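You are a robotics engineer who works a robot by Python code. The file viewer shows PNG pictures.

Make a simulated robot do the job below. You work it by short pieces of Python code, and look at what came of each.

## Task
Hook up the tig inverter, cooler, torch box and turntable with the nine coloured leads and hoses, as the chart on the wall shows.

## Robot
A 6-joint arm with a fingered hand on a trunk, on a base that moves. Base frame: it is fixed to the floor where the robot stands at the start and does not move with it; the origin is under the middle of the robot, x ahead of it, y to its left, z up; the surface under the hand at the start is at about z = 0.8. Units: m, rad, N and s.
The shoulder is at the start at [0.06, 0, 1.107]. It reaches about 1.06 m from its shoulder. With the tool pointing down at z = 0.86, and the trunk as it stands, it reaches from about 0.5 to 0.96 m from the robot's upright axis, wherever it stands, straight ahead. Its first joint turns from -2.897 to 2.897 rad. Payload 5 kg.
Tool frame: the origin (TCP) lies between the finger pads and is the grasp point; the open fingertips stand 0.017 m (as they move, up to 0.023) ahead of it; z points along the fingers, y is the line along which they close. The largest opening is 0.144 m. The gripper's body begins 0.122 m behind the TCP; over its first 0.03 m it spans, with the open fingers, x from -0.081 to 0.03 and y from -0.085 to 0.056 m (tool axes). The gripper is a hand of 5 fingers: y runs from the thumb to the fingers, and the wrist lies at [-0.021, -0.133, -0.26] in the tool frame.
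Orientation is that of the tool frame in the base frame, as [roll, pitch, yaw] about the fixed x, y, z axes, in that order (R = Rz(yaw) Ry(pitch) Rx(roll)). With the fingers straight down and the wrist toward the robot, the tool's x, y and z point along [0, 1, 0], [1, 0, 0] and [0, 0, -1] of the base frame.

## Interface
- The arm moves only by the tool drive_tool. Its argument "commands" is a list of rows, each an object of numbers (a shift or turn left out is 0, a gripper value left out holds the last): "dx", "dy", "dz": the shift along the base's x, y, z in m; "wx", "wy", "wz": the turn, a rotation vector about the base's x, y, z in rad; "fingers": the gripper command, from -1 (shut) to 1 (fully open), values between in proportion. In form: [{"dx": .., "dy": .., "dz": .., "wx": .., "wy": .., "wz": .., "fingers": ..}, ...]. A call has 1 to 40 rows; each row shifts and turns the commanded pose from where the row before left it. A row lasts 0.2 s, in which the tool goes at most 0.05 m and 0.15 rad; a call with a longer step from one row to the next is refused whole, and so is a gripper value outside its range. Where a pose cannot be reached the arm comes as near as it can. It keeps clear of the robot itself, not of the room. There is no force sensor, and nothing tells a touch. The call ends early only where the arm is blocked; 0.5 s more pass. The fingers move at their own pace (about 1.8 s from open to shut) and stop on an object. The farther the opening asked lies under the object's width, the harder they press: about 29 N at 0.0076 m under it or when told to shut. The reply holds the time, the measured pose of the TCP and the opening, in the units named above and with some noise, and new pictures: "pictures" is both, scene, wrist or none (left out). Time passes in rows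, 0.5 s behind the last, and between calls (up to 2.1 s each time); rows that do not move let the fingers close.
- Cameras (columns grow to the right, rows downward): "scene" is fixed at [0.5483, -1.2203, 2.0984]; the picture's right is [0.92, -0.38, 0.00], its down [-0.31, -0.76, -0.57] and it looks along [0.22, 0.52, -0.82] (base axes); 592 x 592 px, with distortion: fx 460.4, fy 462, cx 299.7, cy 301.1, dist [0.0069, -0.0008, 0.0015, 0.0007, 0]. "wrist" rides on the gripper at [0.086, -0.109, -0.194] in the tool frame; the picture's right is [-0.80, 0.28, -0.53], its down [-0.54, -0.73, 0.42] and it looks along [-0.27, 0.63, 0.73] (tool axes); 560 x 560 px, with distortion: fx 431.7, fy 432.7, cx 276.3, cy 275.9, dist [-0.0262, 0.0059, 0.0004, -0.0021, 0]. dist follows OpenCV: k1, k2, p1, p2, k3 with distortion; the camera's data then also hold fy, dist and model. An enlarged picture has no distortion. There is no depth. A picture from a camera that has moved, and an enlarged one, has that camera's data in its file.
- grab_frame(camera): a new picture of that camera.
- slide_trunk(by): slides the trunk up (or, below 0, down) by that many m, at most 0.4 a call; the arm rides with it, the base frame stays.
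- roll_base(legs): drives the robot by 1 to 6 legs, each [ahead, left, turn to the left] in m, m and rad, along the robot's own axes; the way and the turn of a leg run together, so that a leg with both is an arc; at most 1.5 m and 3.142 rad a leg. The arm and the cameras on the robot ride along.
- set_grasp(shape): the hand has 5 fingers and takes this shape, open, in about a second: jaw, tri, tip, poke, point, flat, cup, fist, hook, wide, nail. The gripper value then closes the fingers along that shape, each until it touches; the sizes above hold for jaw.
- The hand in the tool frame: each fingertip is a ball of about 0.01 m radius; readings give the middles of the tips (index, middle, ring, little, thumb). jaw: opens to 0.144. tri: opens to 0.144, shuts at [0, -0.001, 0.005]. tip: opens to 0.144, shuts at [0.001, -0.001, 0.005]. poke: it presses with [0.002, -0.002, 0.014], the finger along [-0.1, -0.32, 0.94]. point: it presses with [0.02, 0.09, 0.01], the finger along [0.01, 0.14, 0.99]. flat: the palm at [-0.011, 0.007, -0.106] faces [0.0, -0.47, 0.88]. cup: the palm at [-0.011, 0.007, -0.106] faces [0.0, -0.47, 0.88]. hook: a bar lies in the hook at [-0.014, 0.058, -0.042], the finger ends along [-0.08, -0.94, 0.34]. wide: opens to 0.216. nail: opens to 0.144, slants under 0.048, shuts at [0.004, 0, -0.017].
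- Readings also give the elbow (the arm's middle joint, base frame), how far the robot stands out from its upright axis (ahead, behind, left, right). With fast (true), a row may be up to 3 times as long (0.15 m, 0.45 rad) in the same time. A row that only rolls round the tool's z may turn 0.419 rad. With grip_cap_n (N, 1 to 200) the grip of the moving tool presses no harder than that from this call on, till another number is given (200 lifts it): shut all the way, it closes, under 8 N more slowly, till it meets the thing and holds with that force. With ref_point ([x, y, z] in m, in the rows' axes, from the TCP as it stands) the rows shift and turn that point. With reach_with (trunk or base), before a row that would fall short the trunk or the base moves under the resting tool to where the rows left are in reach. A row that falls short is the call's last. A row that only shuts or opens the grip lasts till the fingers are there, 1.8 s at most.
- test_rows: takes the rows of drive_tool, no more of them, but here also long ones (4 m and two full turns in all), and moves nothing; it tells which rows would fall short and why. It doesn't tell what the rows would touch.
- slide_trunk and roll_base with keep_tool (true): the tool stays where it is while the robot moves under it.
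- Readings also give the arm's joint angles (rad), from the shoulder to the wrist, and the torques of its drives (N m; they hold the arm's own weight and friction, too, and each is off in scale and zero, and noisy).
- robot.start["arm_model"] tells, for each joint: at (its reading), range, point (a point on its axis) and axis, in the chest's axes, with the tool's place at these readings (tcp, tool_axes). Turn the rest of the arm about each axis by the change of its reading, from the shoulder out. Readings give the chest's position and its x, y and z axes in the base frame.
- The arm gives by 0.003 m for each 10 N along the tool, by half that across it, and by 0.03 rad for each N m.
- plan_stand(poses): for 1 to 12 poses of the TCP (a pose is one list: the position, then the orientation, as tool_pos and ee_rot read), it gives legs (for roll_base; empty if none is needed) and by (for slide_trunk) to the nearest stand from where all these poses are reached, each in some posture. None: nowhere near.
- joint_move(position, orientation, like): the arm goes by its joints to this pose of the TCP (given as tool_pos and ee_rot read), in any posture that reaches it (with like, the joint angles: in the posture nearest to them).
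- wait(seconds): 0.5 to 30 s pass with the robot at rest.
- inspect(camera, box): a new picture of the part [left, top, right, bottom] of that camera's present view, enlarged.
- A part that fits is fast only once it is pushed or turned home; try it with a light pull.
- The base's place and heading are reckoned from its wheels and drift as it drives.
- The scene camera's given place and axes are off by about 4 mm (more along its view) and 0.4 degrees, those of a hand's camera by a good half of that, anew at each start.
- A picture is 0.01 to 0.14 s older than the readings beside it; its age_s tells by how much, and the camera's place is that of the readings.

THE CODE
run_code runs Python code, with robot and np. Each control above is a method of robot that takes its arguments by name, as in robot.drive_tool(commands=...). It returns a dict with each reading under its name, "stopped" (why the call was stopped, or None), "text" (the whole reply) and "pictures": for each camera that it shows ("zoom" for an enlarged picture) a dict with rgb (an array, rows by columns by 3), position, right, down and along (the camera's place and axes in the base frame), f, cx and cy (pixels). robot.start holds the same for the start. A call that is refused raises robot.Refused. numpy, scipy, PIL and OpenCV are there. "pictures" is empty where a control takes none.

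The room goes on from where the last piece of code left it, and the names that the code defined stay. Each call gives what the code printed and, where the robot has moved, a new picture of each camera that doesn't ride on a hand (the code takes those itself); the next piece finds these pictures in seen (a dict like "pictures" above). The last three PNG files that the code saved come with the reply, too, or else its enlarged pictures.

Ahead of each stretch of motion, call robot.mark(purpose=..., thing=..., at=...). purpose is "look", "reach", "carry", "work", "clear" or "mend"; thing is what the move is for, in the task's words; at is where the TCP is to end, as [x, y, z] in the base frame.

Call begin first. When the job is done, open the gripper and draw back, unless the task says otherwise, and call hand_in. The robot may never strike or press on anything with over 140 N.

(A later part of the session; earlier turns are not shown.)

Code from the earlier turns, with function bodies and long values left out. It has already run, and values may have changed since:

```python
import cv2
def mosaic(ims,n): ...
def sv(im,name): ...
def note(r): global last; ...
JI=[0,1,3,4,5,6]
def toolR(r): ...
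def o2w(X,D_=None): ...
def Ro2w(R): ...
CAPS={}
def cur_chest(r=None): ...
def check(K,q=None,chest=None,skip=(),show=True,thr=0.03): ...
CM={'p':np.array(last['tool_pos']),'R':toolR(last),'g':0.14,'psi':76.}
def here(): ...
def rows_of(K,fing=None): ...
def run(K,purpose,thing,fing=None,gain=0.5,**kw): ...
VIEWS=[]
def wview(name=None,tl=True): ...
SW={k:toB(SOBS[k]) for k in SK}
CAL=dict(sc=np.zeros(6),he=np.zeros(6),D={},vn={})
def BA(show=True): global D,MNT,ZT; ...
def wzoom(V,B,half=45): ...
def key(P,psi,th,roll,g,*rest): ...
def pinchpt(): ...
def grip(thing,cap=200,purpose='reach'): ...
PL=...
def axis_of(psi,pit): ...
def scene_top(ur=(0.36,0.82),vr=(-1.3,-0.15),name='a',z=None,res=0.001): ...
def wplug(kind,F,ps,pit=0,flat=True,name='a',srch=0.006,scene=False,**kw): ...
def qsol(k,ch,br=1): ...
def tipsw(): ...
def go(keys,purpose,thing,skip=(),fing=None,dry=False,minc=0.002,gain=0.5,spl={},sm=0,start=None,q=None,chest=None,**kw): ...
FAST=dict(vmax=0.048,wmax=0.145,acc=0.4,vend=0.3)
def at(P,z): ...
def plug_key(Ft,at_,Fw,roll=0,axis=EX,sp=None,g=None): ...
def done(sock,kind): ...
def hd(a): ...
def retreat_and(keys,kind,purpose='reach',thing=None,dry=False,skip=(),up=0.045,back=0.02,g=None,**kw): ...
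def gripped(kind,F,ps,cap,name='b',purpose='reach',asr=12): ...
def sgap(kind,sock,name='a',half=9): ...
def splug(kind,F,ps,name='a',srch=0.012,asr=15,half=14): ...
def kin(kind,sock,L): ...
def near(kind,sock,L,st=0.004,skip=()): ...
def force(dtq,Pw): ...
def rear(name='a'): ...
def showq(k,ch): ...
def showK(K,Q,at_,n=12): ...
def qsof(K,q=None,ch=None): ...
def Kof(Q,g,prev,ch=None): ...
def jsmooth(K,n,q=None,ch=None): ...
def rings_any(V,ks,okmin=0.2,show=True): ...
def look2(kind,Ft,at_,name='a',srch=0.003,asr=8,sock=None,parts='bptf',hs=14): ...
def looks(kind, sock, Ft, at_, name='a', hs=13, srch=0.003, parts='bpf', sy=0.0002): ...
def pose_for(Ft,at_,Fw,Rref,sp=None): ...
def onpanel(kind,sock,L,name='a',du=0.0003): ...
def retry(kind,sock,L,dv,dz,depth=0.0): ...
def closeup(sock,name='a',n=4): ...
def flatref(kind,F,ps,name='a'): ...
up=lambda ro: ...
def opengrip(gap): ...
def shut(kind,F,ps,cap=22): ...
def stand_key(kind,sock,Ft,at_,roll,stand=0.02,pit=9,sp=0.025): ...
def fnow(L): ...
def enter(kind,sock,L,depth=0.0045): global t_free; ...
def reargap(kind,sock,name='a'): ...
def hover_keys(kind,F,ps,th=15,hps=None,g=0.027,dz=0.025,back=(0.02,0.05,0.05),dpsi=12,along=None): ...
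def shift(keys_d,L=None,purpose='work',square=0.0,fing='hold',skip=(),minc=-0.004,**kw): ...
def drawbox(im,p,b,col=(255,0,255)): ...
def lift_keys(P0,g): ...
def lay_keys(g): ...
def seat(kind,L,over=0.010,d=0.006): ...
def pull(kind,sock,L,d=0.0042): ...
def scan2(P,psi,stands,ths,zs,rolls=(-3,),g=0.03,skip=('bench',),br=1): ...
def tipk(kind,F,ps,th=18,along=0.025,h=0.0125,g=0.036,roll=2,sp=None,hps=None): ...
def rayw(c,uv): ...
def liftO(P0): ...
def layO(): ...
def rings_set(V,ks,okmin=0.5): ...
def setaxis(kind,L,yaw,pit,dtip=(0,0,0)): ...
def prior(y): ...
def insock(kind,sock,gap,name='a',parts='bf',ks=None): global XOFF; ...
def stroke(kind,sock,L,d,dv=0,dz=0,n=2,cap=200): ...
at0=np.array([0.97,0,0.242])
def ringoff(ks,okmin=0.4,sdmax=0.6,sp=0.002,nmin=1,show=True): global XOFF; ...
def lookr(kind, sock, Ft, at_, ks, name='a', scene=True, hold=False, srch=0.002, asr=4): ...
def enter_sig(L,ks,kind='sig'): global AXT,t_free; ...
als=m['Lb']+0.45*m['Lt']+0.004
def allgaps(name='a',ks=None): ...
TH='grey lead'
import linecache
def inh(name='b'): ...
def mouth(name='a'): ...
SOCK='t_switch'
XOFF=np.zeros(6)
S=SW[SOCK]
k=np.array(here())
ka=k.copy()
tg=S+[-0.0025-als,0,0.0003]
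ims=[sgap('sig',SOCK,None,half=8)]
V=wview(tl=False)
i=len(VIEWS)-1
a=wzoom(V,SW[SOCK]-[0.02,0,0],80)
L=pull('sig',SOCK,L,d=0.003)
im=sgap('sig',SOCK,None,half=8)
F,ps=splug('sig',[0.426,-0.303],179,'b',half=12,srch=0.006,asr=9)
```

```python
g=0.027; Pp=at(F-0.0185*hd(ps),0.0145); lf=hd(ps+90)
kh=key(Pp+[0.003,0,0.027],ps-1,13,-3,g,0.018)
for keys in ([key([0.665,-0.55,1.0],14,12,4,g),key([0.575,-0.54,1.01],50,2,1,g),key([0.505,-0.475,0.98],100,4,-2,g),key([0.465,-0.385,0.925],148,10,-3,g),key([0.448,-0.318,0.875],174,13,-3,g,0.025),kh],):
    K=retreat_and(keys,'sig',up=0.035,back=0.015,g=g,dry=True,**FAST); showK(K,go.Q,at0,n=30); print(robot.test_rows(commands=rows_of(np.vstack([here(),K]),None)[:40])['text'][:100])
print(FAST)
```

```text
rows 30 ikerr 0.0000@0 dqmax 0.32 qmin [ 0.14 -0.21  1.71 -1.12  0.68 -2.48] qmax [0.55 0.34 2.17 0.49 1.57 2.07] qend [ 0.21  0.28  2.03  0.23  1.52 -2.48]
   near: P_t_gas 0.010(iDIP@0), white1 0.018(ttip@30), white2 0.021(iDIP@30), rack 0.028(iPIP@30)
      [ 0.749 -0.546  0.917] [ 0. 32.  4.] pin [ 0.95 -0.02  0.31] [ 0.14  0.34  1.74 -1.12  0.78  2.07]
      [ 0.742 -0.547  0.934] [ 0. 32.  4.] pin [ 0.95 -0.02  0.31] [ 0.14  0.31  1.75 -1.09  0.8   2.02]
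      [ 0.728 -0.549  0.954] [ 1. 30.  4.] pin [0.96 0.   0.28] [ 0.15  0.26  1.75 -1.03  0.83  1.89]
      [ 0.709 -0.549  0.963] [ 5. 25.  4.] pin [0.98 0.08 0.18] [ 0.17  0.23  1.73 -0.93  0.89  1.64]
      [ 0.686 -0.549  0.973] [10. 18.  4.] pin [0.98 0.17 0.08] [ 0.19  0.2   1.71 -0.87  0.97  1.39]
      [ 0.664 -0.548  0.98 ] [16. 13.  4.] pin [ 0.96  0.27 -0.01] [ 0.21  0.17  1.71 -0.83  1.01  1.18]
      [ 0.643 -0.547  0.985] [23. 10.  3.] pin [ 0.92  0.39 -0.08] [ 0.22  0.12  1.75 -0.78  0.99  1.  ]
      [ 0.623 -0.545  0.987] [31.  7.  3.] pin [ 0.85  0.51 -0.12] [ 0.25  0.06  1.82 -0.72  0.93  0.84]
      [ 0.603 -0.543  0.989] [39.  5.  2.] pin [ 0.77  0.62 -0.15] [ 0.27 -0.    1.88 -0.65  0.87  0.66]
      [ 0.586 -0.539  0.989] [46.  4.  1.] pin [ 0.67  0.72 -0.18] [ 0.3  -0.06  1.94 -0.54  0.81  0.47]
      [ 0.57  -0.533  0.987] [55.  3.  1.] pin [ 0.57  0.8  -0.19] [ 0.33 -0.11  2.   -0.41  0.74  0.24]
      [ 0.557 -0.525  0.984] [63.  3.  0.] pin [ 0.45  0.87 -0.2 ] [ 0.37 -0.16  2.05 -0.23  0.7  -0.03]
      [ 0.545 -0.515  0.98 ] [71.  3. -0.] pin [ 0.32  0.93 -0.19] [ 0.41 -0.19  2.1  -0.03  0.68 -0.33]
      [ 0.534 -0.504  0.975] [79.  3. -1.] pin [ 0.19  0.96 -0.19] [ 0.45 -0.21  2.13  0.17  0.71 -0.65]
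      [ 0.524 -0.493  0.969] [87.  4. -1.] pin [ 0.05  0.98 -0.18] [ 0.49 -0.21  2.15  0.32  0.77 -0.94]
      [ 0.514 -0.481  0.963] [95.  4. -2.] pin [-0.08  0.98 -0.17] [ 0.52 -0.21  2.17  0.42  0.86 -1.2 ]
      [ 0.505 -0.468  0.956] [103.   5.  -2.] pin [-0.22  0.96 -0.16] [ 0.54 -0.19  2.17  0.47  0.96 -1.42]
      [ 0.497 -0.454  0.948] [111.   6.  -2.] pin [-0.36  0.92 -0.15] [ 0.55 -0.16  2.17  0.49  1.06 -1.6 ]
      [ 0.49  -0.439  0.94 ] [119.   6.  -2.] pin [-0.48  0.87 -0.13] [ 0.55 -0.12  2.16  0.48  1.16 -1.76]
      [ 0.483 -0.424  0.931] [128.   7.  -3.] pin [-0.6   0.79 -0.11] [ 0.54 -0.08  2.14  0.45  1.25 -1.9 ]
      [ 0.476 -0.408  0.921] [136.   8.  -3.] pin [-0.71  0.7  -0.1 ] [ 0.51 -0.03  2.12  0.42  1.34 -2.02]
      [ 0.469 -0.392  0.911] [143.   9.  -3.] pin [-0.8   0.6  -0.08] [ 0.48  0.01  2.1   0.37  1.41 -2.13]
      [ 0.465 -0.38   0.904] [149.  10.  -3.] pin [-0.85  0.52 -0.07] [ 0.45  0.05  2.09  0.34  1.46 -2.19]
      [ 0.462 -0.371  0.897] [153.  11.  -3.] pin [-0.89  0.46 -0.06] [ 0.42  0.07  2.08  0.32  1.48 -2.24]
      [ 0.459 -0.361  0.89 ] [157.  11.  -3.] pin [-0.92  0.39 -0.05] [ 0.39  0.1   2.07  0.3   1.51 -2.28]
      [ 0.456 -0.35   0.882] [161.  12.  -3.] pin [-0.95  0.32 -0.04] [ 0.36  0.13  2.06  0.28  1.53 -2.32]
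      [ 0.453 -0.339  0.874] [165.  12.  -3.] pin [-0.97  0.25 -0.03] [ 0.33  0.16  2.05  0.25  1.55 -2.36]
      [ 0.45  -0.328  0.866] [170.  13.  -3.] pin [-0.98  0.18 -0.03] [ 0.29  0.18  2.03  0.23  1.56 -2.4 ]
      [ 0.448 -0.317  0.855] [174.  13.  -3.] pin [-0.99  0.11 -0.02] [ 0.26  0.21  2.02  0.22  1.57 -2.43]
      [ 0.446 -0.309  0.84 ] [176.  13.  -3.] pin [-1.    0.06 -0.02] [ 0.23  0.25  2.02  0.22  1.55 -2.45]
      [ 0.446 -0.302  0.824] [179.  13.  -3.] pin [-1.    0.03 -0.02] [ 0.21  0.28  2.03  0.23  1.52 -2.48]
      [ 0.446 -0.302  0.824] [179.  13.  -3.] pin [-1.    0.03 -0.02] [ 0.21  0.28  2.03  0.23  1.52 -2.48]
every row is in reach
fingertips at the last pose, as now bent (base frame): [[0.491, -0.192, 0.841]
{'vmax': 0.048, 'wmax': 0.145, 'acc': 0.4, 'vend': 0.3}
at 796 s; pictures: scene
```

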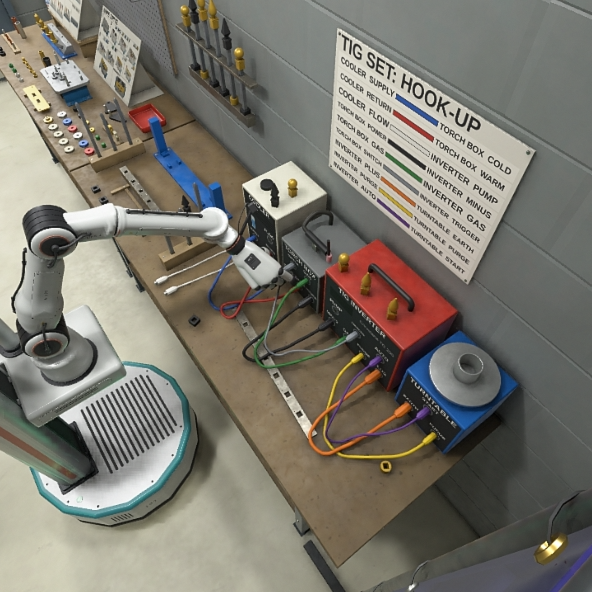

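```python
retreat_and(keys,'sig',thing='white lead',up=0.035,back=0.015,g=g,**FAST); TH='white lead'; XOFF=np.zeros(6)
im=sgap('sig','t_switch','b')
o=wplug('sig',F,ps,name='a',srch=0.005,parts='bpf'); VIEWS.pop(); print('scene-wrist',((F-o[0])*1000).round(1))
```

```text
rows 30 ikerr 0.0000@0 dqmax 0.32 qmin [ 0.14 -0.21  1.71 -1.12  0.68 -2.48] qmax [0.55 0.34 2.17 0.49 1.57 2.07] qend [ 0.21  0.28  2.03  0.23  1.52 -2.48]
   near: P_t_gas 0.010(iDIP@0), white1 0.018(ttip@30), white2 0.021(iDIP@30), rack 0.028(iPIP@30)
t 796.7 stopped None tcp [ 0.7497 -0.5468  0.9168] ang [ 0.2 32.2  3.8] gap 0.0294 q [ 0.14  0.35  1.74 -1.12  0.77  2.07] tq [ -0.12 -25.46 -16.81  -1.78  -0.75  -0.12] chest [ 0.005 -0.352  0.983]
   err mm [ 0.7 -0.6 -0.1] deg [-0.13 -0.12  0.16]
rows 30 ikerr 0.0000@7 dqmax 0.32 qmin [ 0.14 -0.21  1.71 -1.12  0.68 -2.48] qmax [0.55 0.34 2.17 0.49 1.57 2.07] qend [ 0.21  0.28  2.03  0.23  1.52 -2.48]
   near: P_t_gas 0.009(iDIP@0), white1 0.018(ttip@30), white2 0.021(iDIP@30), rack 0.028(iPIP@30)
t 803.2 stopped None tcp [ 0.445  -0.3019  0.8244] ang [178.3  13.1  -2.9] gap 0.0294 q [ 0.21  0.28  2.02  0.23  1.53 -2.48] tq [  0.6  -19.87 -11.56   1.8    1.94  -0.06] chest [ 0.005 -0.352  0.983]
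   err mm [-0.8  0.3  0.5] deg [-0.06  0.14 -0.21]
   scene gap t_switch 0.7 mm
plug face [ 0.4254 -0.3015  0.8098] psi 179.0 pitch 0.0 n [48] inl 1.00 sd mm [0.06 0.12 0.2 ] [0.2 0.2]
   in tool: face [ 0.0153 -0.0016  0.0187] axis [ 0.974 -0.012  0.228] pinch pt [-0.0074 -0.0014  0.0317] along 0.0203 tool [ 0.4446 -0.3012  0.8246]
scene-wrist [-0.1 -1.4  0.1]
at 803 s; pictures: scene, b.png, a.png
```

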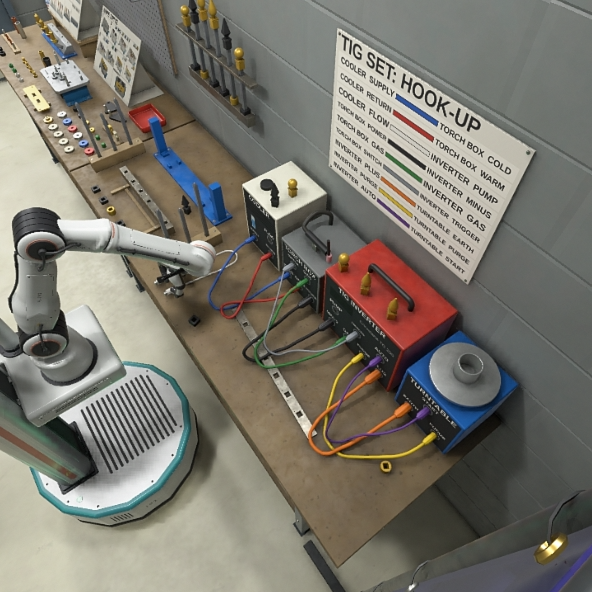

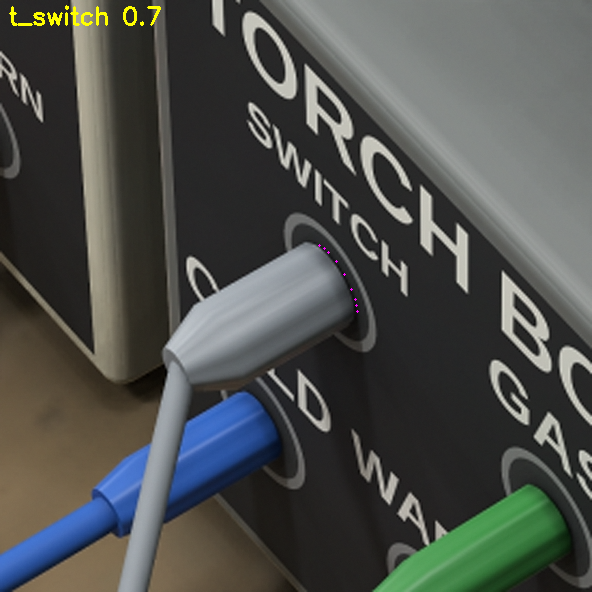

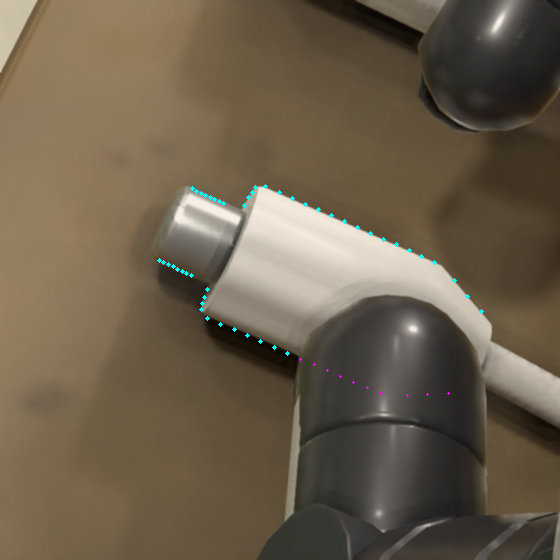

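```python
F,ps=o[0],o[1]; lf=hd(ps+90); Pp=at(F-0.0185*hd(ps),0.0145); g=0.027; CM['g']=g
keys=[key(Pp+0.001*lf+[0,0,0.012],ps,14,-3,g,0.008),key(Pp+0.004*lf,ps,14,-3,g,0.005)]
t0=np.array(last['joint torques'])[JI]
go(keys,'reach',TH,skip=['bench','white1'],minc=-0.003,gain=0.3,spl=dict(acc=0.3,vend=0.1)); tipsw(); print('   touch',force(np.array(last['joint torques'])[JI]-t0,pinchpt())[0])
Ft,at_=gripped('sig',F+0.005*lf,ps,22); CAPS.pop('white1')
g=CM['g']; P=pinchpt()
keysL=[key(P+[0.002,-0.004,0.035],178,15,-3,g,0.02),key([0.45,-0.35,0.94],160,18,-2,g,0.03),key([0.48,-0.385,1.07],122,22,0,g,0.03),key([0.52,-0.385,1.18],85,27,0,g,0.03)]
K=go(keysL,'carry',TH,fing='hold',skip=['bench','white2'],spl=dict(acc=0.3,vend=0.15,wmax=0.14),dry=True); showK(K,go.Q,at_,n=12)
keysM=[key([0.535,-0.37,1.29],62,36,0,g,0.025),key([0.535,-0.365,1.43],42,46,0,g,0.02),key([0.525,-0.45,1.475],15,45,0,g,0.022),key([0.508,-0.545,1.42],-14,38,0,g,0.018),key([0.505,-0.67,1.29],-30,32,0,g,0.03),key([0.515,-0.765,1.175],-30,29,0,g,0.035)]
K=go(keysL+keysM,'carry',TH,fing='hold',skip=['bench','white2'],spl=dict(acc=0.3,vend=0.15,wmax=0.14),dry=True); showK(K,go.Q,at_,n=30)
```

```text
-2.11]
      [ 0.459 -0.361  0.97 ] [146.  19.  -1.] pin [-0.83  0.55  0.1 ] [ 0.42  0.04  1.94  0.21  1.7  -2.02]
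      [ 0.463 -0.365  0.989] [141.  20.  -1.] pin [-0.77  0.62  0.11] [ 0.44  0.01  1.94  0.22  1.69 -1.93]
      [ 0.468 -0.37   1.007] [135.  21.  -1.] pin [-0.71  0.69  0.12] [ 0.46 -0.02  1.93  0.24  1.67 -1.83]
      [ 0.472 -0.374  1.025] [130.  21.  -0.] pin [-0.64  0.76  0.13] [ 0.48 -0.05  1.91  0.25  1.66 -1.73]
      [ 0.477 -0.376  1.043] [124.  22.  -0.] pin [-0.57  0.81  0.14] [ 0.49 -0.08  1.9   0.27  1.64 -1.63]
      [ 0.483 -0.379  1.06 ] [119.  23.  -0.] pin [-0.49  0.86  0.15] [ 0.5  -0.11  1.89  0.28  1.61 -1.52]
      [ 0.488 -0.38   1.077] [114.  23.  -0.] pin [-0.4   0.9   0.16] [ 0.5  -0.14  1.89  0.3   1.58 -1.41]
      [ 0.494 -0.381  1.094] [108.  24.  -0.] pin [-0.31  0.93  0.17] [ 0.5  -0.17  1.88  0.3   1.54 -1.29]
      [ 0.5   -0.381  1.11 ] [103.  25.   0.] pin [-0.22  0.96  0.19] [ 0.5  -0.2   1.87  0.31  1.5  -1.17]
      [ 0.506 -0.38   1.126] [97. 25.  0.] pin [-0.13  0.97  0.2 ] [ 0.49 -0.23  1.86  0.31  1.46 -1.04]
      [ 0.512 -0.38   1.142] [92. 26.  0.] pin [-0.04  0.98  0.21] [ 0.47 -0.25  1.85  0.3   1.41 -0.91]
      [ 0.518 -0.38   1.156] [87. 27.  0.] pin [0.04 0.97 0.22] [ 0.46 -0.28  1.84  0.28  1.37 -0.79]
      [ 0.52  -0.38   1.163] [85. 27.  0.] pin [0.08 0.97 0.23] [ 0.45 -0.29  1.83  0.27  1.35 -0.72]
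      [ 0.52  -0.38   1.163] [85. 27.  0.] pin [0.08 0.97 0.23] [ 0.45 -0.29  1.83  0.27  1.35 -0.72]
rows 58 ikerr 0.0000@0 dqmax 0.14 qmin [ 0.04 -0.38  1.14 -1.34  1.28 -2.5 ] qmax [0.52 0.34 2.03 0.31 1.88 1.5 ] qend [ 0.52  0.02  1.55 -1.11  1.39  1.5 ]
   near: rack 0.024(iPIP@0)
      [ 0.443 -0.305  0.797] [179.  14.  -3.] pin [-1.    0.01  0.  ] [ 0.21  0.34  2.03  0.24  1.48 -2.5 ]
      [ 0.443 -0.306  0.812] [179.  14.  -3.] pin [-1.    0.02  0.01] [ 0.21  0.32  2.01  0.22  1.52 -2.48]
      [ 0.444 -0.31   0.831] [177.  15.  -3.] pin [-1.    0.04  0.02] [ 0.23  0.29  2.    0.19  1.57 -2.46]
      [ 0.445 -0.319  0.856] [173.  16.  -3.] pin [-0.99  0.11  0.03] [ 0.26  0.25  1.99  0.18  1.61 -2.41]
      [ 0.446 -0.331  0.883] [168.  17.  -2.] pin [-0.98  0.2   0.05] [ 0.3   0.2   1.98  0.18  1.65 -2.34]
      [ 0.448 -0.342  0.908] [162.  18.  -2.] pin [-0.95  0.29  0.06] [ 0.34  0.15  1.97  0.17  1.68 -2.27]
      [ 0.451 -0.35   0.931] [157.  18.  -2.] pin [-0.92  0.38  0.08] [ 0.37  0.11  1.96  0.18  1.7  -2.19]
      [ 0.454 -0.356  0.951] [152.  19.  -2.] pin [-0.88  0.46  0.09] [ 0.4   0.08  1.95  0.19  1.7  -2.11]
      [ 0.459 -0.361  0.969] [146.  19.  -1.] pin [-0.83  0.54  0.1 ] [ 0.42  0.04  1.95  0.21  1.7  -2.02]
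      [ 0.463 -0.365  0.988] [141.  20.  -1.] pin [-0.78  0.62  0.11] [ 0.44  0.01  1.94  0.22  1.69 -1.93]
      [ 0.467 -0.37   1.006] [136.  21.  -1.] pin [-0.72  0.69  0.12] [ 0.46 -0.02  1.93  0.24  1.68 -1.84]
      [ 0.472 -0.373  1.024] [130.  21.  -1.] pin [-0.65  0.75  0.13] [ 0.47 -0.05  1.92  0.25  1.66 -1.74]
      [ 0.477 -0.376  1.042] [125.  22.  -0.] pin [-0.57  0.81  0.14] [ 0.49 -0.08  1.91  0.27  1.64 -1.64]
      [ 0.482 -0.379  1.059] [119.  22.  -0.] pin [-0.49  0.86  0.15] [ 0.5  -0.11  1.9   0.28  1.61 -1.53]
      [ 0.488 -0.38   1.076] [114.  23.  -0.] pin [-0.41  0.9   0.16] [ 0.5  -0.14  1.89  0.29  1.58 -1.42]
      [ 0.493 -0.381  1.092] [109.  24.  -0.] pin [-0.32  0.93  0.17] [ 0.5  -0.17  1.88  0.3   1.54 -1.3 ]
      [ 0.499 -0.381  1.108] [103.  25.   0.] pin [-0.23  0.95  0.18] [ 0.5  -0.2   1.87  0.31  1.5  -1.18]
      [ 0.506 -0.38   1.124] [98. 25.  0.] pin [-0.14  0.97  0.2 ] [ 0.49 -0.22  1.86  0.31  1.46 -1.06]
      [ 0.512 -0.38   1.141] [93. 26.  0.] pin [-0.05  0.98  0.21] [ 0.48 -0.25  1.85  0.3   1.42 -0.92]
      [ 0.517 -0.379  1.159] [87. 27.  0.] pin [0.04 0.97 0.23] [ 0.46 -0.28  1.83  0.29  1.38 -0.79]
      [ 0.522 -0.377  1.177] [83. 28.  0.] pin [0.11 0.96 0.25] [ 0.45 -0.3   1.81  0.27  1.35 -0.66]
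      [ 0.525 -0.375  1.195] [78. 30.  0.] pin [0.19 0.94 0.27] [ 0.43 -0.32  1.79  0.24  1.33 -0.54]
      [ 0.529 -0.372  1.215] [74. 31.  0.] pin [0.25 0.92 0.3 ] [ 0.41 -0.33  1.77  0.21  1.31 -0.42]
      [ 0.532 -0.369  1.236] [70. 33.  0.] pin [0.32 0.89 0.33] [ 0.39 -0.35  1.74  0.18  1.3  -0.3 ]
      [ 0.535 -0.366  1.258] [66. 35.  0.] pin [0.38 0.86 0.35] [ 0.37 -0.36  1.7   0.14  1.29 -0.17]
      [ 0.537 -0.364  1.28 ] [62. 36.  0.] pin [0.43 0.82 0.38] [ 0.35 -0.37  1.67  0.09  1.28 -0.05]
      [ 0.539 -0.363  1.299] [59. 38.  0.] pin [0.47 0.79 0.4 ] [ 0.32 -0.38  1.63  0.04  1.28  0.05]
      [ 0.54  -0.362  1.319] [56. 39.  0.] pin [0.5  0.75 0.43] [ 0.3  -0.38  1.59 -0.    1.28  0.15]
      [ 0.541 -0.361  1.339] [53. 41.  0.] pin [0.53 0.72 0.45] [ 0.28 -0.38  1.55 -0.05  1.29  0.24]
      [ 0.541 -0.36   1.358] [50. 42.  0.] pin [0.56 0.68 0.47] [ 0.26 -0.37  1.51 -0.11  1.31  0.33]
      [ 0.541 -0.362  1.378] [47. 43.  0.] pin [0.59 0.64 0.49] [ 0.23 -0.37  1.46 -0.18  1.32  0.42]
      [ 0.542 -0.366  1.395] [43. 44.  0.] pin [0.62 0.6  0.5 ] [ 0.2  -0.36  1.41 -0.26  1.34  0.51]
      [ 0.541 -0.372  1.41 ] [39. 45.  0.] pin [0.66 0.55 0.52] [ 0.18 -0.35  1.37 -0.34  1.36  0.6 ]
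      [ 0.541 -0.381  1.423] [36. 45.  0.] pin [0.69 0.5  0.52] [ 0.15 -0.34  1.33 -0.43  1.4   0.67]
      [ 0.54  -0.393  1.432] [32. 46.  0.] pin [0.72 0.45 0.52] [ 0.13 -0.33  1.29 -0.53  1.43  0.74]
      [ 0.539 -0.405  1.439] [28. 45.  0.] pin [0.75 0.4  0.52] [ 0.11 -0.31  1.25 -0.61  1.47  0.79]
      [ 0.537 -0.419  1.445] [24. 45.  0.] pin [0.78 0.35 0.52] [ 0.1  -0.3   1.22 -0.7   1.52  0.84]
      [ 0.536 -0.432  1.448] [20. 45.  0.] pin [0.8  0.3  0.52] [ 0.08 -0.28  1.19 -0.79  1.56  0.88]
      [ 0.534 -0.445  1.449] [16. 44.  0.] pin [0.83 0.24 0.51] [ 0.07 -0.26  1.17 -0.87  1.6   0.92]
      [ 0.533 -0.456  1.448] [13. 44.  0.] pin [0.84 0.2  0.5 ] [ 0.06 -0.25  1.16 -0.94  1.64  0.95]
      [ 0.531 -0.467  1.446] [ 9. 43.  0.] pin [0.86 0.15 0.49] [ 0.05 -0.24  1.15 -1.    1.68  0.98]
      [ 0.529 -0.478  1.442] [ 6. 43.  0.] pin [0.87 0.1  0.48] [ 0.05 -0.23  1.15 -1.06  1.71  1.  ]
      [ 0.527 -0.488  1.437] [ 3. 42.  0.] pin [0.88 0.05 0.47] [ 0.04 -0.22  1.14 -1.12  1.75  1.02]
      [ 0.525 -0.499  1.431] [-0. 41.  0.] pin [0.89 0.01 0.46] [ 0.04 -0.21  1.15 -1.17  1.78  1.04]
      [ 0.523 -0.511  1.424] [-3. 41.  0.] pin [ 0.89 -0.04  0.45] [ 0.05 -0.2   1.15 -1.22  1.81  1.06]
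      [ 0.521 -0.523  1.416] [-6. 40.  0.] pin [ 0.89 -0.09  0.44] [ 0.06 -0.18  1.16 -1.26  1.84  1.08]
      [ 0.519 -0.536  1.407] [-10.  39.   0.] pin [ 0.89 -0.14  0.42] [ 0.07 -0.17  1.17 -1.3   1.86  1.1 ]
      [ 0.518 -0.552  1.394] [-13.  38.   0.] pin [ 0.89 -0.2   0.41] [ 0.09 -0.16  1.19 -1.32  1.88  1.13]
      [ 0.516 -0.573  1.375] [-17.  37.   0.] pin [ 0.88 -0.26  0.39] [ 0.13 -0.15  1.22 -1.34  1.88  1.17]
      [ 0.514 -0.595  1.355] [-20.  36.   0.] pin [ 0.87 -0.31  0.37] [ 0.17 -0.14  1.26 -1.33  1.86  1.21]
      [ 0.513 -0.615  1.334] [-23.  35.   0.] pin [ 0.87 -0.35  0.36] [ 0.21 -0.13  1.3  -1.32  1.83  1.25]
      [ 0.513 -0.636  1.312] [-25.  34.   0.] pin [ 0.85 -0.39  0.34] [ 0.25 -0.12  1.34 -1.3   1.8   1.29]
      [ 0.512 -0.656  1.29 ] [-27.  33.   0.] pin [ 0.84 -0.42  0.33] [ 0.29 -0.1   1.38 -1.28  1.76  1.33]
      [ 0.513 -0.677  1.267] [-29.  32.   0.] pin [ 0.84 -0.45  0.31] [ 0.34 -0.08  1.41 -1.25  1.71  1.37]
      [ 0.514 -0.699  1.241] [-30.  31.   0.] pin [ 0.83 -0.47  0.3 ] [ 0.38 -0.06  1.45 -1.22  1.64  1.41]
      [ 0.516 -0.722  1.215] [-30.  30.   0.] pin [ 0.83 -0.47  0.29] [ 0.43 -0.04  1.49 -1.18  1.56  1.44]
      [ 0.518 -0.743  1.188] [-30.  30.   0.] pin [ 0.84 -0.47  0.27] [ 0.47 -0.01  1.52 -1.14  1.47  1.47]
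      [ 0.519 -0.76   1.168] [-30.  29.   0.] pin [ 0.84 -0.48  0.26] [ 0.5   0.01  1.54 -1.12  1.42  1.49]
      [ 0.52  -0.768  1.158] [-30.  29.   0.] pin [ 0.84 -0.48  0.26] [ 0.52  0.02  1.55 -1.11  1.39  1.5 ]
      [ 0.52  -0.768  1.158] [-30.  29.   0.] pin [ 0.84 -0.48  0.26] [ 0.52  0.02  1.55 -1.11  1.39  1.5 ]
at 806 s; pictures: scene, b.png
```

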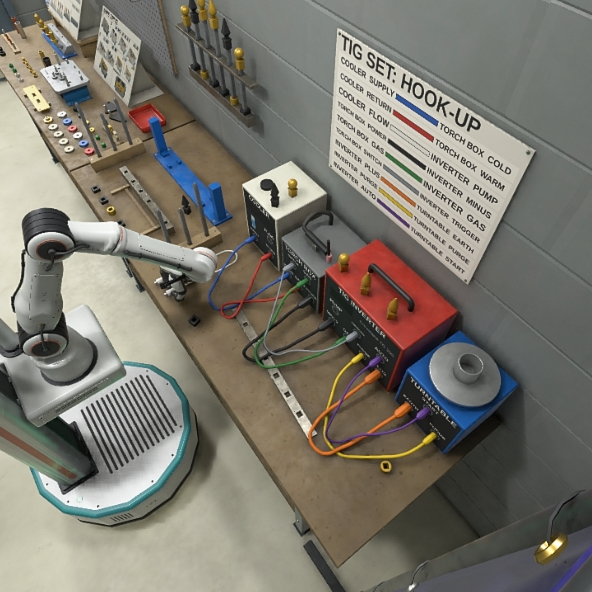

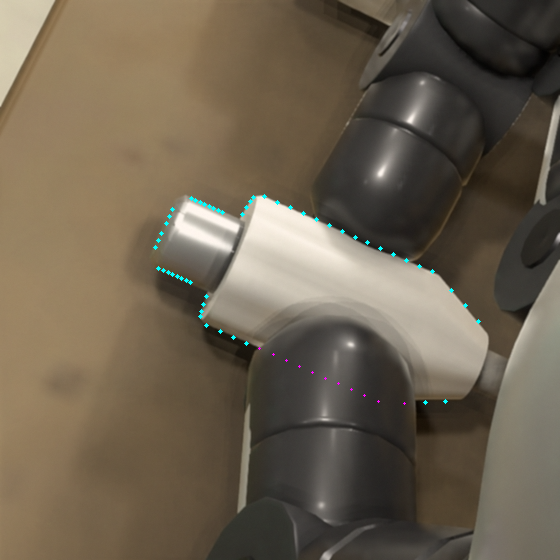

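```python
print(Ft.round(4),at_.round(3),last['finger_gap'])
keysL=[key(P+[0.002,-0.004,0.035],178,15,-3,g,0.02),key([0.45,-0.35,0.94],160,18,-2,g,0.03),key([0.475,-0.39,1.08],122,23,0,g,0.03),key([0.51,-0.40,1.21],84,30,0,g,0.03)]
go(keysL,'carry',TH,fing='hold',skip=['bench','white2'],spl=dict(acc=0.3,vend=0.15,wmax=0.14)); tipsw(); CAPS.pop('white2')
T=scene_top((0.3,0.85),(-0.8,-0.1),'a'); V=wview('b',tl=False); VIEWS.pop()
```

```text
[ 0.0195 -0.0013 -0.0084] [ 0.971 -0.007  0.24 ] 0.0124
rows 21 ikerr 0.0000@0 dqmax 0.12 qmin [ 0.21 -0.28  1.77  0.17  1.47 -2.5 ] qmax [ 0.54  0.34  2.03  0.3   1.71 -0.76] qend [ 0.53 -0.28  1.77  0.28  1.47 -0.76]
   near: rack 0.024(iPIP@0)
t 811.4 stopped None tcp [ 0.5107 -0.3943  1.1938] ang [84.3 29.7  0. ] gap 0.0124 q [ 0.53 -0.28  1.76  0.27  1.47 -0.77] tq [ -0.29 -11.32 -17.34   2.34  -0.32  -0.08] chest [ 0.005 -0.351  0.984]
   err mm [ 0.1 -0.5  0.5] deg [-0.26  0.06  0.3 ]
   tips world [array([ 0.5258, -0.4002,  1.2095]), array([ 0.4926, -0.3982,  1.2119])] [0.0041, 0.0156, -0.0158] [0.0041, -0.0176, -0.0185]
at 812 s; pictures: scene, a.png, b.png
```

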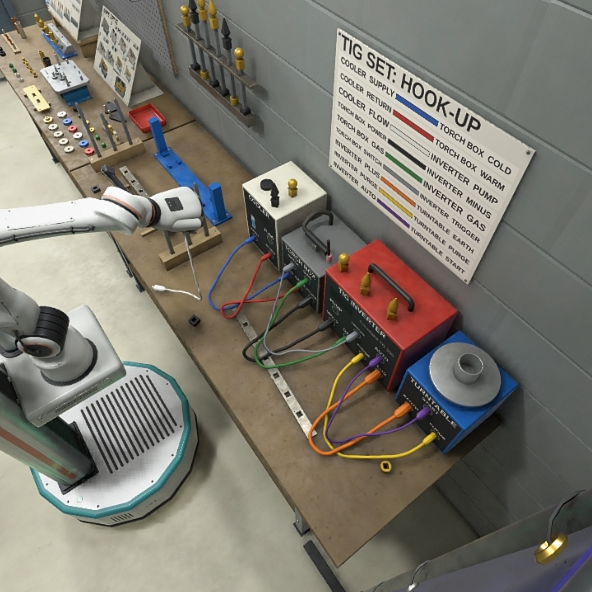

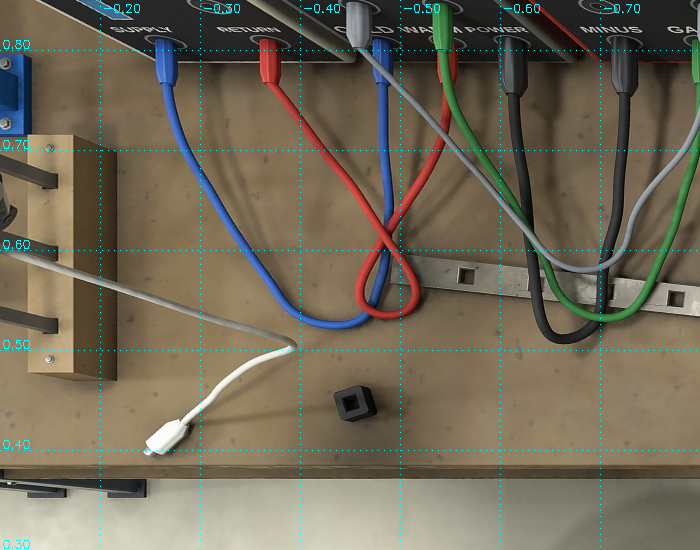

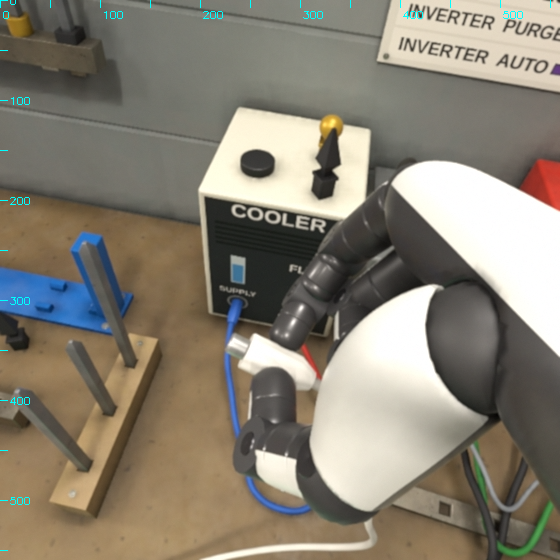

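```python
SOCK='c_flow'; RO=6; g=CM['g']
o=wplug('sig',o2w(last['tool_pos'])+Ro2w(toolR(last))@Ft,84,pit=15,flat=False,name='a',srch=0.004,asr=15); VIEWS.pop()
ks=stand_key('sig',SOCK,o[3],o[4],RO,stand=0.022,pit=14,sp=0.018); print(np.round(ks[:7],3))
via=[key([0.555,-0.45,1.255],56,31,0,g,0.025),key([0.615,-0.478,1.265],28,30,2,g,0.02),key([0.655,-0.445,1.13],10,28,4,g,0.035),key([0.695,-0.412,0.99],2,28,6,g,0.03)]
K=go(via+[ks],'carry',TH,fing='hold',spl=dict(acc=0.3,vend=0.15,wmax=0.14),dry=True); showK(K,go.Q,at_,n=8)
for ro in (2,6,10): print(ro,end=' '); k=np.array(plug_key(o[3],o[4],SW[SOCK]+[0.004,0,0],ro,axis=axis_of(0,np.radians(2)))[:7]); check([k],q=qsol(k,cur_chest()))
```

```text
plug face [ 0.5096 -0.3814  1.2124] psi 84.4 pitch 18.4 n [52] inl 0.92 sd mm [0.52 0.2  0.87] [0.8 1.4]
   in tool: face [ 0.0204 -0.0019 -0.0102] axis [ 0.981 -0.001  0.196] pinch pt [-0.0008 -0.0019  0.0037] along 0.0185 tool [ 0.5103 -0.3941  1.1934]
[ 0.74  -0.41   0.917  1.385 25.384  5.839  0.019]
rows 28 ikerr 0.0000@17 dqmax 0.20 qmin [-0.09 -0.3   1.58 -1.06  1.05 -0.77] qmax [0.53 0.35 1.79 0.28 1.47 1.96] qend [-0.09  0.35  1.68 -1.06  1.05  1.96]
   near: 
      [ 0.511 -0.394  1.194] [84. 30.  0.] pin [0.09 0.96 0.28] [ 0.53 -0.28  1.77  0.28  1.47 -0.77]
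      [ 0.53  -0.415  1.212] [73. 30.  0.] pin [0.28 0.92 0.28] [ 0.51 -0.29  1.74  0.23  1.35 -0.51]
      [ 0.554 -0.437  1.23 ] [59. 31.  0.] pin [0.48 0.83 0.29] [ 0.46 -0.3   1.69  0.09  1.23 -0.16]
      [ 0.576 -0.452  1.24 ] [48. 31.  1.] pin [0.63 0.72 0.29] [ 0.38 -0.27  1.65 -0.1   1.16  0.17]
      [ 0.599 -0.464  1.244] [38. 30.  1.] pin [0.76 0.59 0.28] [ 0.29 -0.23  1.59 -0.33  1.16  0.49]
      [ 0.624 -0.467  1.221] [26. 30.  2.] pin [0.86 0.42 0.27] [ 0.18 -0.17  1.59 -0.59  1.17  0.86]
      [ 0.655 -0.447  1.129] [13. 28.  4.] pin [0.95 0.21 0.25] [ 0.02 -0.07  1.7  -0.88  1.17  1.37]
      [ 0.68  -0.427  1.046] [ 6. 28.  5.] pin [0.97 0.09 0.24] [-0.05  0.05  1.77 -0.99  1.13  1.69]
      [ 0.704 -0.412  0.972] [ 2. 28.  6.] pin [0.97 0.02 0.24] [-0.09  0.19  1.78 -1.05  1.07  1.91]
      [ 0.732 -0.41   0.928] [ 1. 26.  6.] pin [0.98 0.01 0.21] [-0.09  0.32  1.7  -1.06  1.06  1.95]
      [ 0.74  -0.41   0.917] [ 1. 25.  6.] pin [0.98 0.01 0.2 ] [-0.09  0.35  1.68 -1.06  1.05  1.96]
2 rows 0 ikerr 0.0000@0 dqmax 0.00 qmin [-0.11  0.58  1.3  -1.09  1.43  1.58] qmax [-0.11  0.58  1.3  -1.09  1.43  1.58] qend [-0.11  0.58  1.3  -1.09  1.43  1.58]
   near: cooler 0.003(ttip@0), tbox 0.009(iPIP@0)
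6 rows 0 ikerr 0.0000@0 dqmax 0.00 qmin [-0.08  0.57  1.29 -1.01  1.4   1.55] qmax [-0.08  0.57  1.29 -1.01  1.4   1.55] qend [-0.08  0.57  1.29 -1.01  1.4   1.55]
   near: cooler 0.003(ttip@0), tbox 0.008(iPIP@0)
10 rows 0 ikerr 0.0000@0 dqmax 0.00 qmin [-0.05  0.56  1.29 -0.92  1.37  1.51] qmax [-0.05  0.56  1.29 -0.92  1.37  1.51] qend [-0.05  0.56  1.29 -0.92  1.37  1.51]
   near: cooler 0.003(ttip@0), tbox 0.008(iPIP@0)
at 812 s; pictures: a.png
```

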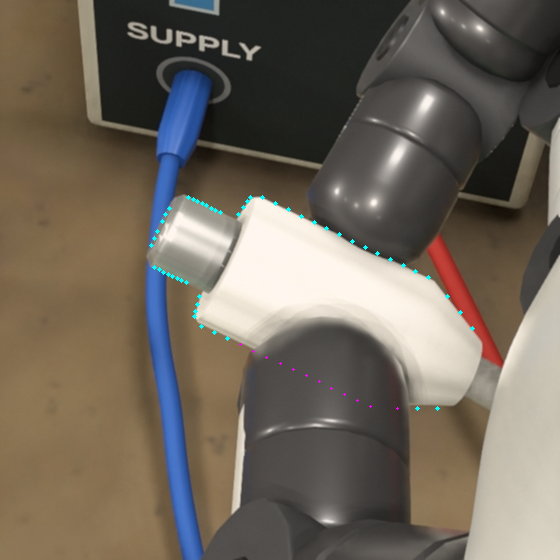

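```python
RO=2; Ft,at_=(Ft+o[3])/2,(at_+o[4])/2; at_/=np.linalg.norm(at_)
ks=stand_key('sig',SOCK,Ft,at_,RO,stand=0.02,pit=14,sp=0.018)
via=[key([0.555,-0.45,1.255],56,31,0,g,0.025),key([0.615,-0.478,1.265],28,30,1,g,0.02),key([0.655,-0.445,1.13],10,28,2,g,0.035),key([0.695,-0.412,0.99],2,28,2,g,0.03)]
go(via+[ks],'carry',TH,fing='hold',spl=dict(acc=0.3,vend=0.15,wmax=0.14)); tipsw()
KS=['c_flow','c_return','c_supply','t_switch','t_cold','t_gas']
V=wview(tl=False); rings_set(V,KS)
if len(V['rings'])>=2: BA()
else: VIEWS.pop()
XOFF=np.zeros(6)
L=lookr('sig',SOCK,Ft,at_,KS,name='b',srch=0.004,asr=10)
T=scene_top((0.3,0.85),(-0.8,-0.1),'a')
```

```text
rows 28 ikerr 0.0000@17 dqmax 0.21 qmin [-0.13 -0.3   1.59 -1.17  1.09 -0.77] qmax [0.53 0.37 1.8  0.28 1.47 2.04] qend [-0.12  0.37  1.69 -1.17  1.09  2.04]
   near: 
t 818.8 stopped None tcp [ 0.7423 -0.4094  0.9168] ang [ 0.3 26.6  2.2] gap 0.0118 q [-0.12  0.36  1.68 -1.16  1.09  2.04] tq [ -0.27 -25.69 -16.24  -2.22  -0.62  -0.11] chest [ 0.004 -0.352  0.983]
   err mm [ 0.3  1.3 -1.4] deg [0.18 0.   0.04]
   tips world [array([ 0.7389, -0.4256,  0.9322]), array([ 0.7384, -0.3928,  0.9343])] [0.0041, 0.0156, -0.0158] [0.0042, -0.0173, -0.0168]
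   c_flow [0.  1.7 0.6] 0.0147 1.0 0.03 True
   c_return [0.  1.7 1.2] 0.0147 0.78 0.03 True
   t_switch [0.  2.3 0.5] 0.0147 0.71 0.05 True
   t_cold [0.  2.3 1. ] 0.0147 0.78 0.06 True
   t_gas [0.  2.8 0.6] 0.0147 0.79 0.04 True
rms 0.46 views 24 scene [12.7  7.5 -9.3  0.4  2.4  0.4] 
he [ 1.2  1.9  0.1  1.5 -3.4  0.6] +- [0.6 0.3 1.  0.5 0.4 0.8] D [-7.4 -9.9  0.  -2.3] rows 0.8598 0.9348 ZT 0.8 +- 0.0011 span 0.8845
      c_flow [0.  1.1 0.3] 0.0147 1.0 0.03 True
      c_return [0.  1.1 0.7] 0.0148 0.79 0.07 True
      t_switch [0.  1.5 0.2] 0.0148 0.71 0.05 True
      t_cold [0.  1.5 0.6] 0.0147 0.78 0.06 True
      t_gas [0.  1.9 0.3] 0.0147 0.79 0.04 True
   rings ['c_flow', 'c_return', 't_switch', 't_cold', 't_gas'] shift [-0.2 -0.7  0.5] res 0.2
plug face [ 0.7561 -0.4107  0.9331] psi -1.5 pitch 13.9 n [52, 32] inl 0.96 sd mm [0.05 0.04 0.08] [0.2 0.4]
   tip-socket mm [-19.5  -1.4   0.7] | in tool [ 0.0198 -0.0005 -0.0078] [0.976 0.021 0.218] th 12.6 e 5.9 along 18.6 | tool-cmd [-0.1 -0.3 -0.3]
at 819 s; pictures: scene, b.png, a.png
```

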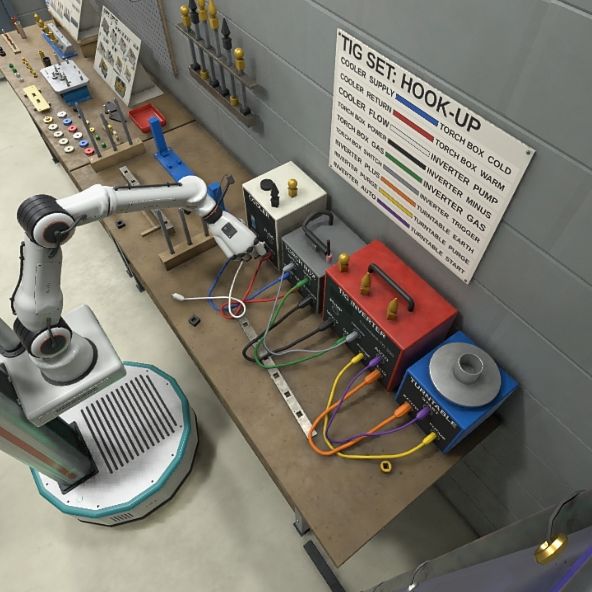

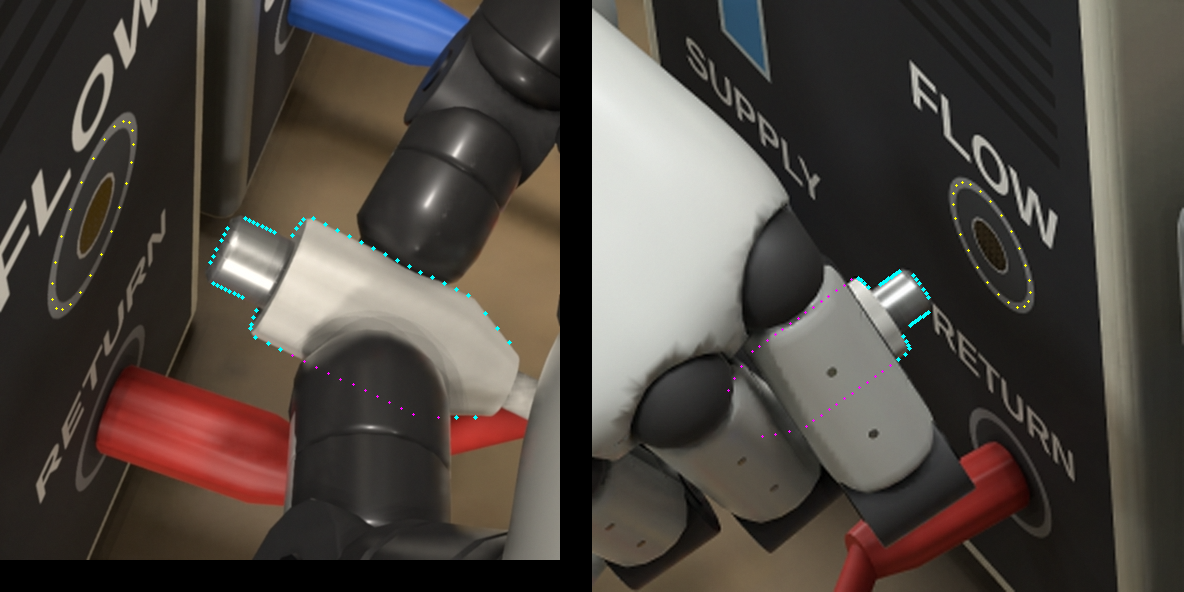

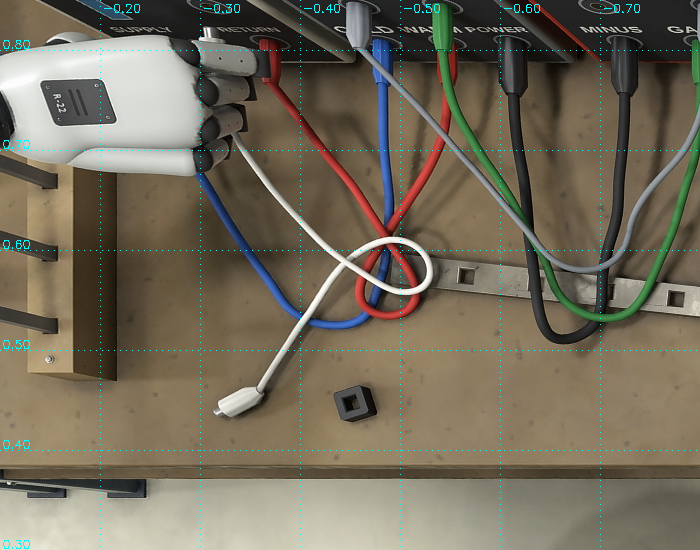

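```python
AXT=axis_of(0,np.radians(13)); L=near('sig',SOCK,L,st=0.0045)
L=lookr('sig',SOCK,L['Ft'],L['at'],KS,name='b',scene=True,hold=False); a=mouth('a')
```

```text
rows 2 ikerr 0.0000@0 dqmax 0.05 qmin [-0.13  0.37  1.62 -1.16  1.1   1.98] qmax [-0.12  0.4   1.68 -1.15  1.1   2.04] qend [-0.12  0.4   1.62 -1.15  1.1   1.98]
   near: cooler 0.021(itip@2)
t 819.6 stopped None tcp [ 0.7559 -0.4099  0.9166] ang [ 1.4 25.3  1.8] gap 0.0118 q [-0.12  0.41  1.62 -1.15  1.11  1.98] tq [ -0.23 -27.12 -16.3   -2.35  -0.77  -0.02] chest [ 0.005 -0.352  0.983]
   err mm [-0.8 -0.3 -0.6] deg [ 0.05  0.32 -0.21]
   by kinematics: tip-socket [-5.9 -1.4 -0. ] gap 15.4 axis [-0.3 12.6]
      c_flow [ 0.  -2.2 -2.2] 0.015 1.0 0.08 True
      c_return [ 0.  -2.3 -3.7] 0.015 0.78 0.07 True
      t_switch [ 0.  -2.6 -1.1] 0.0149 0.72 0.1 True
      t_cold [ 0.  -3.2 -2.8] 0.0149 0.78 0.13 True
      t_gas [ 0.  -2.2 -0.6] 0.0148 0.82 0.12 True
   rings ['c_flow', 'c_return', 't_switch', 't_cold', 't_gas'] shift [0.3 0.2 0. ] res 0.3
plug face [ 0.77   -0.4099  0.9323] psi -0.1 pitch 13.0 n [52, 26] inl 0.95 sd mm [0.06 0.06 0.11] [0.4 0.7]
   tip-socket mm [-5.5 -0.4 -0.3] | in tool [ 0.0198 -0.0006 -0.0079] [0.977 0.017 0.213] th 12.3 e 5.9 along 18.5 | tool-cmd [-1.2 -0.7 -0.6]
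at 820 s; pictures: scene, b.png, a.png
```

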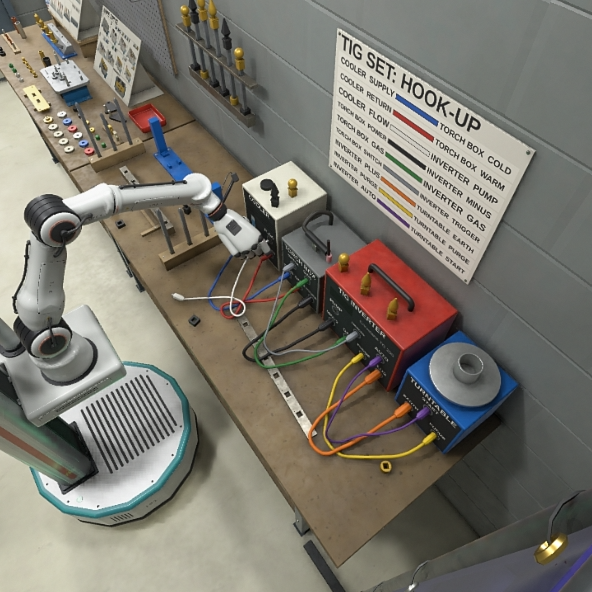

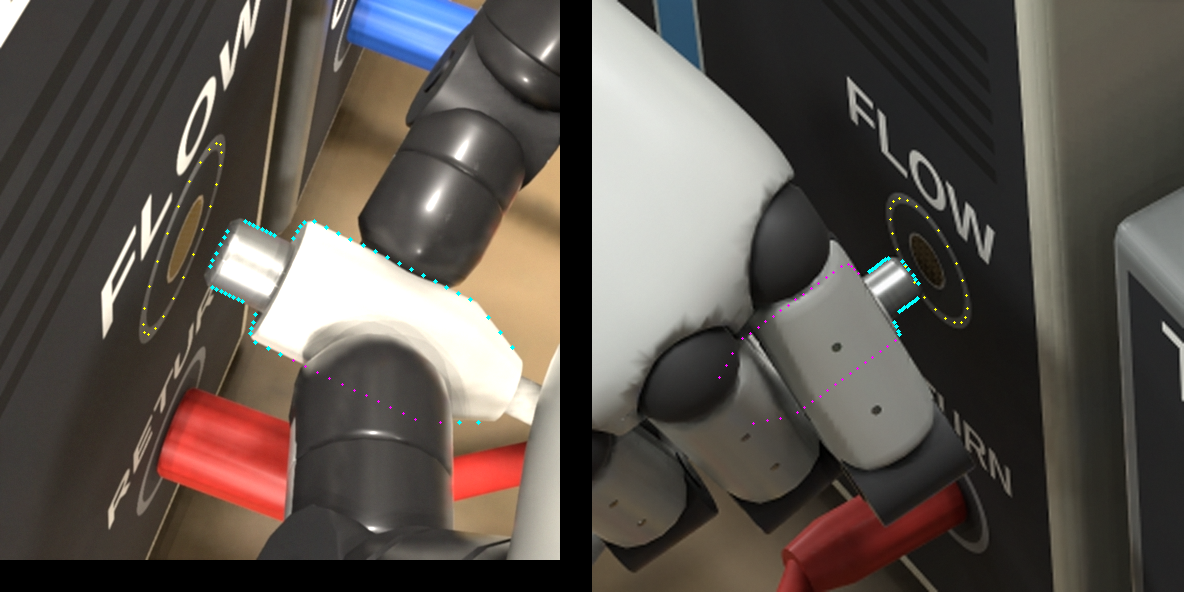

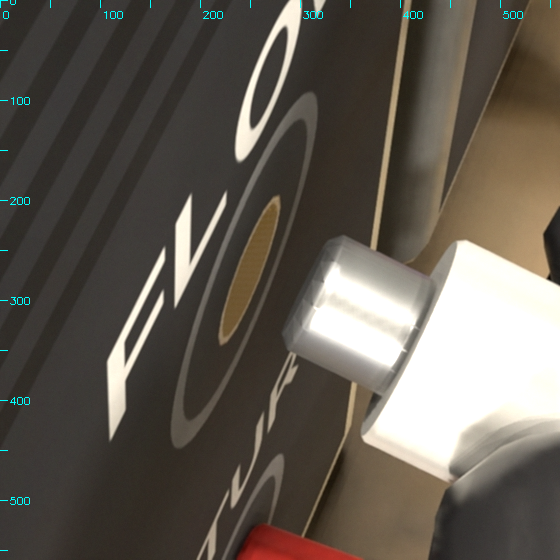

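```python
t_free=np.array(last['joint torques'])[JI]; e=SW[SOCK]-L['tip']; AXT=axis_of(0,np.radians(8))
shift([([0.002,e[1]+0.0002,e[2]+0.0008],0.005),([e[0]+0.003,e[1]+0.0002,e[2]+0.0005],0.004)],L,square=1.0); f=fnow(L); print('   force',f); L=kin('sig',SOCK,L); a=mouth('a'); im=sgap('sig',SOCK,'b')
```

```text
rows 8 ikerr 0.0000@0 dqmax 0.03 qmin [-0.12  0.4   1.5  -1.15  1.1   1.8 ] qmax [-0.11  0.47  1.62 -1.11  1.22  1.98] qend [-0.11  0.47  1.5  -1.11  1.22  1.8 ]
   near: cooler 0.013(itip@8), tbox 0.021(iPIP@8)
t 821.7 stopped None tcp [ 0.7634 -0.4095  0.9196] ang [ 1.3 20.8  1.6] gap 0.0115 q [-0.12  0.46  1.5  -1.11  1.22  1.82] tq [  0.19 -28.57 -18.32  -2.61  -1.47   0.05] chest [ 0.004 -0.352  0.983]
   err mm [-0.4 -0.4 -0.5] deg [-0.27 -0.18 -0.28]
   force [-2.8 -0.  -1.6]
   by kinematics: tip-socket [3.3 0.3 1.2] gap 6.3 axis [-0.   8.5]
   scene gap c_flow 2.1 mm
at 822 s; pictures: scene, a.png, b.png
```

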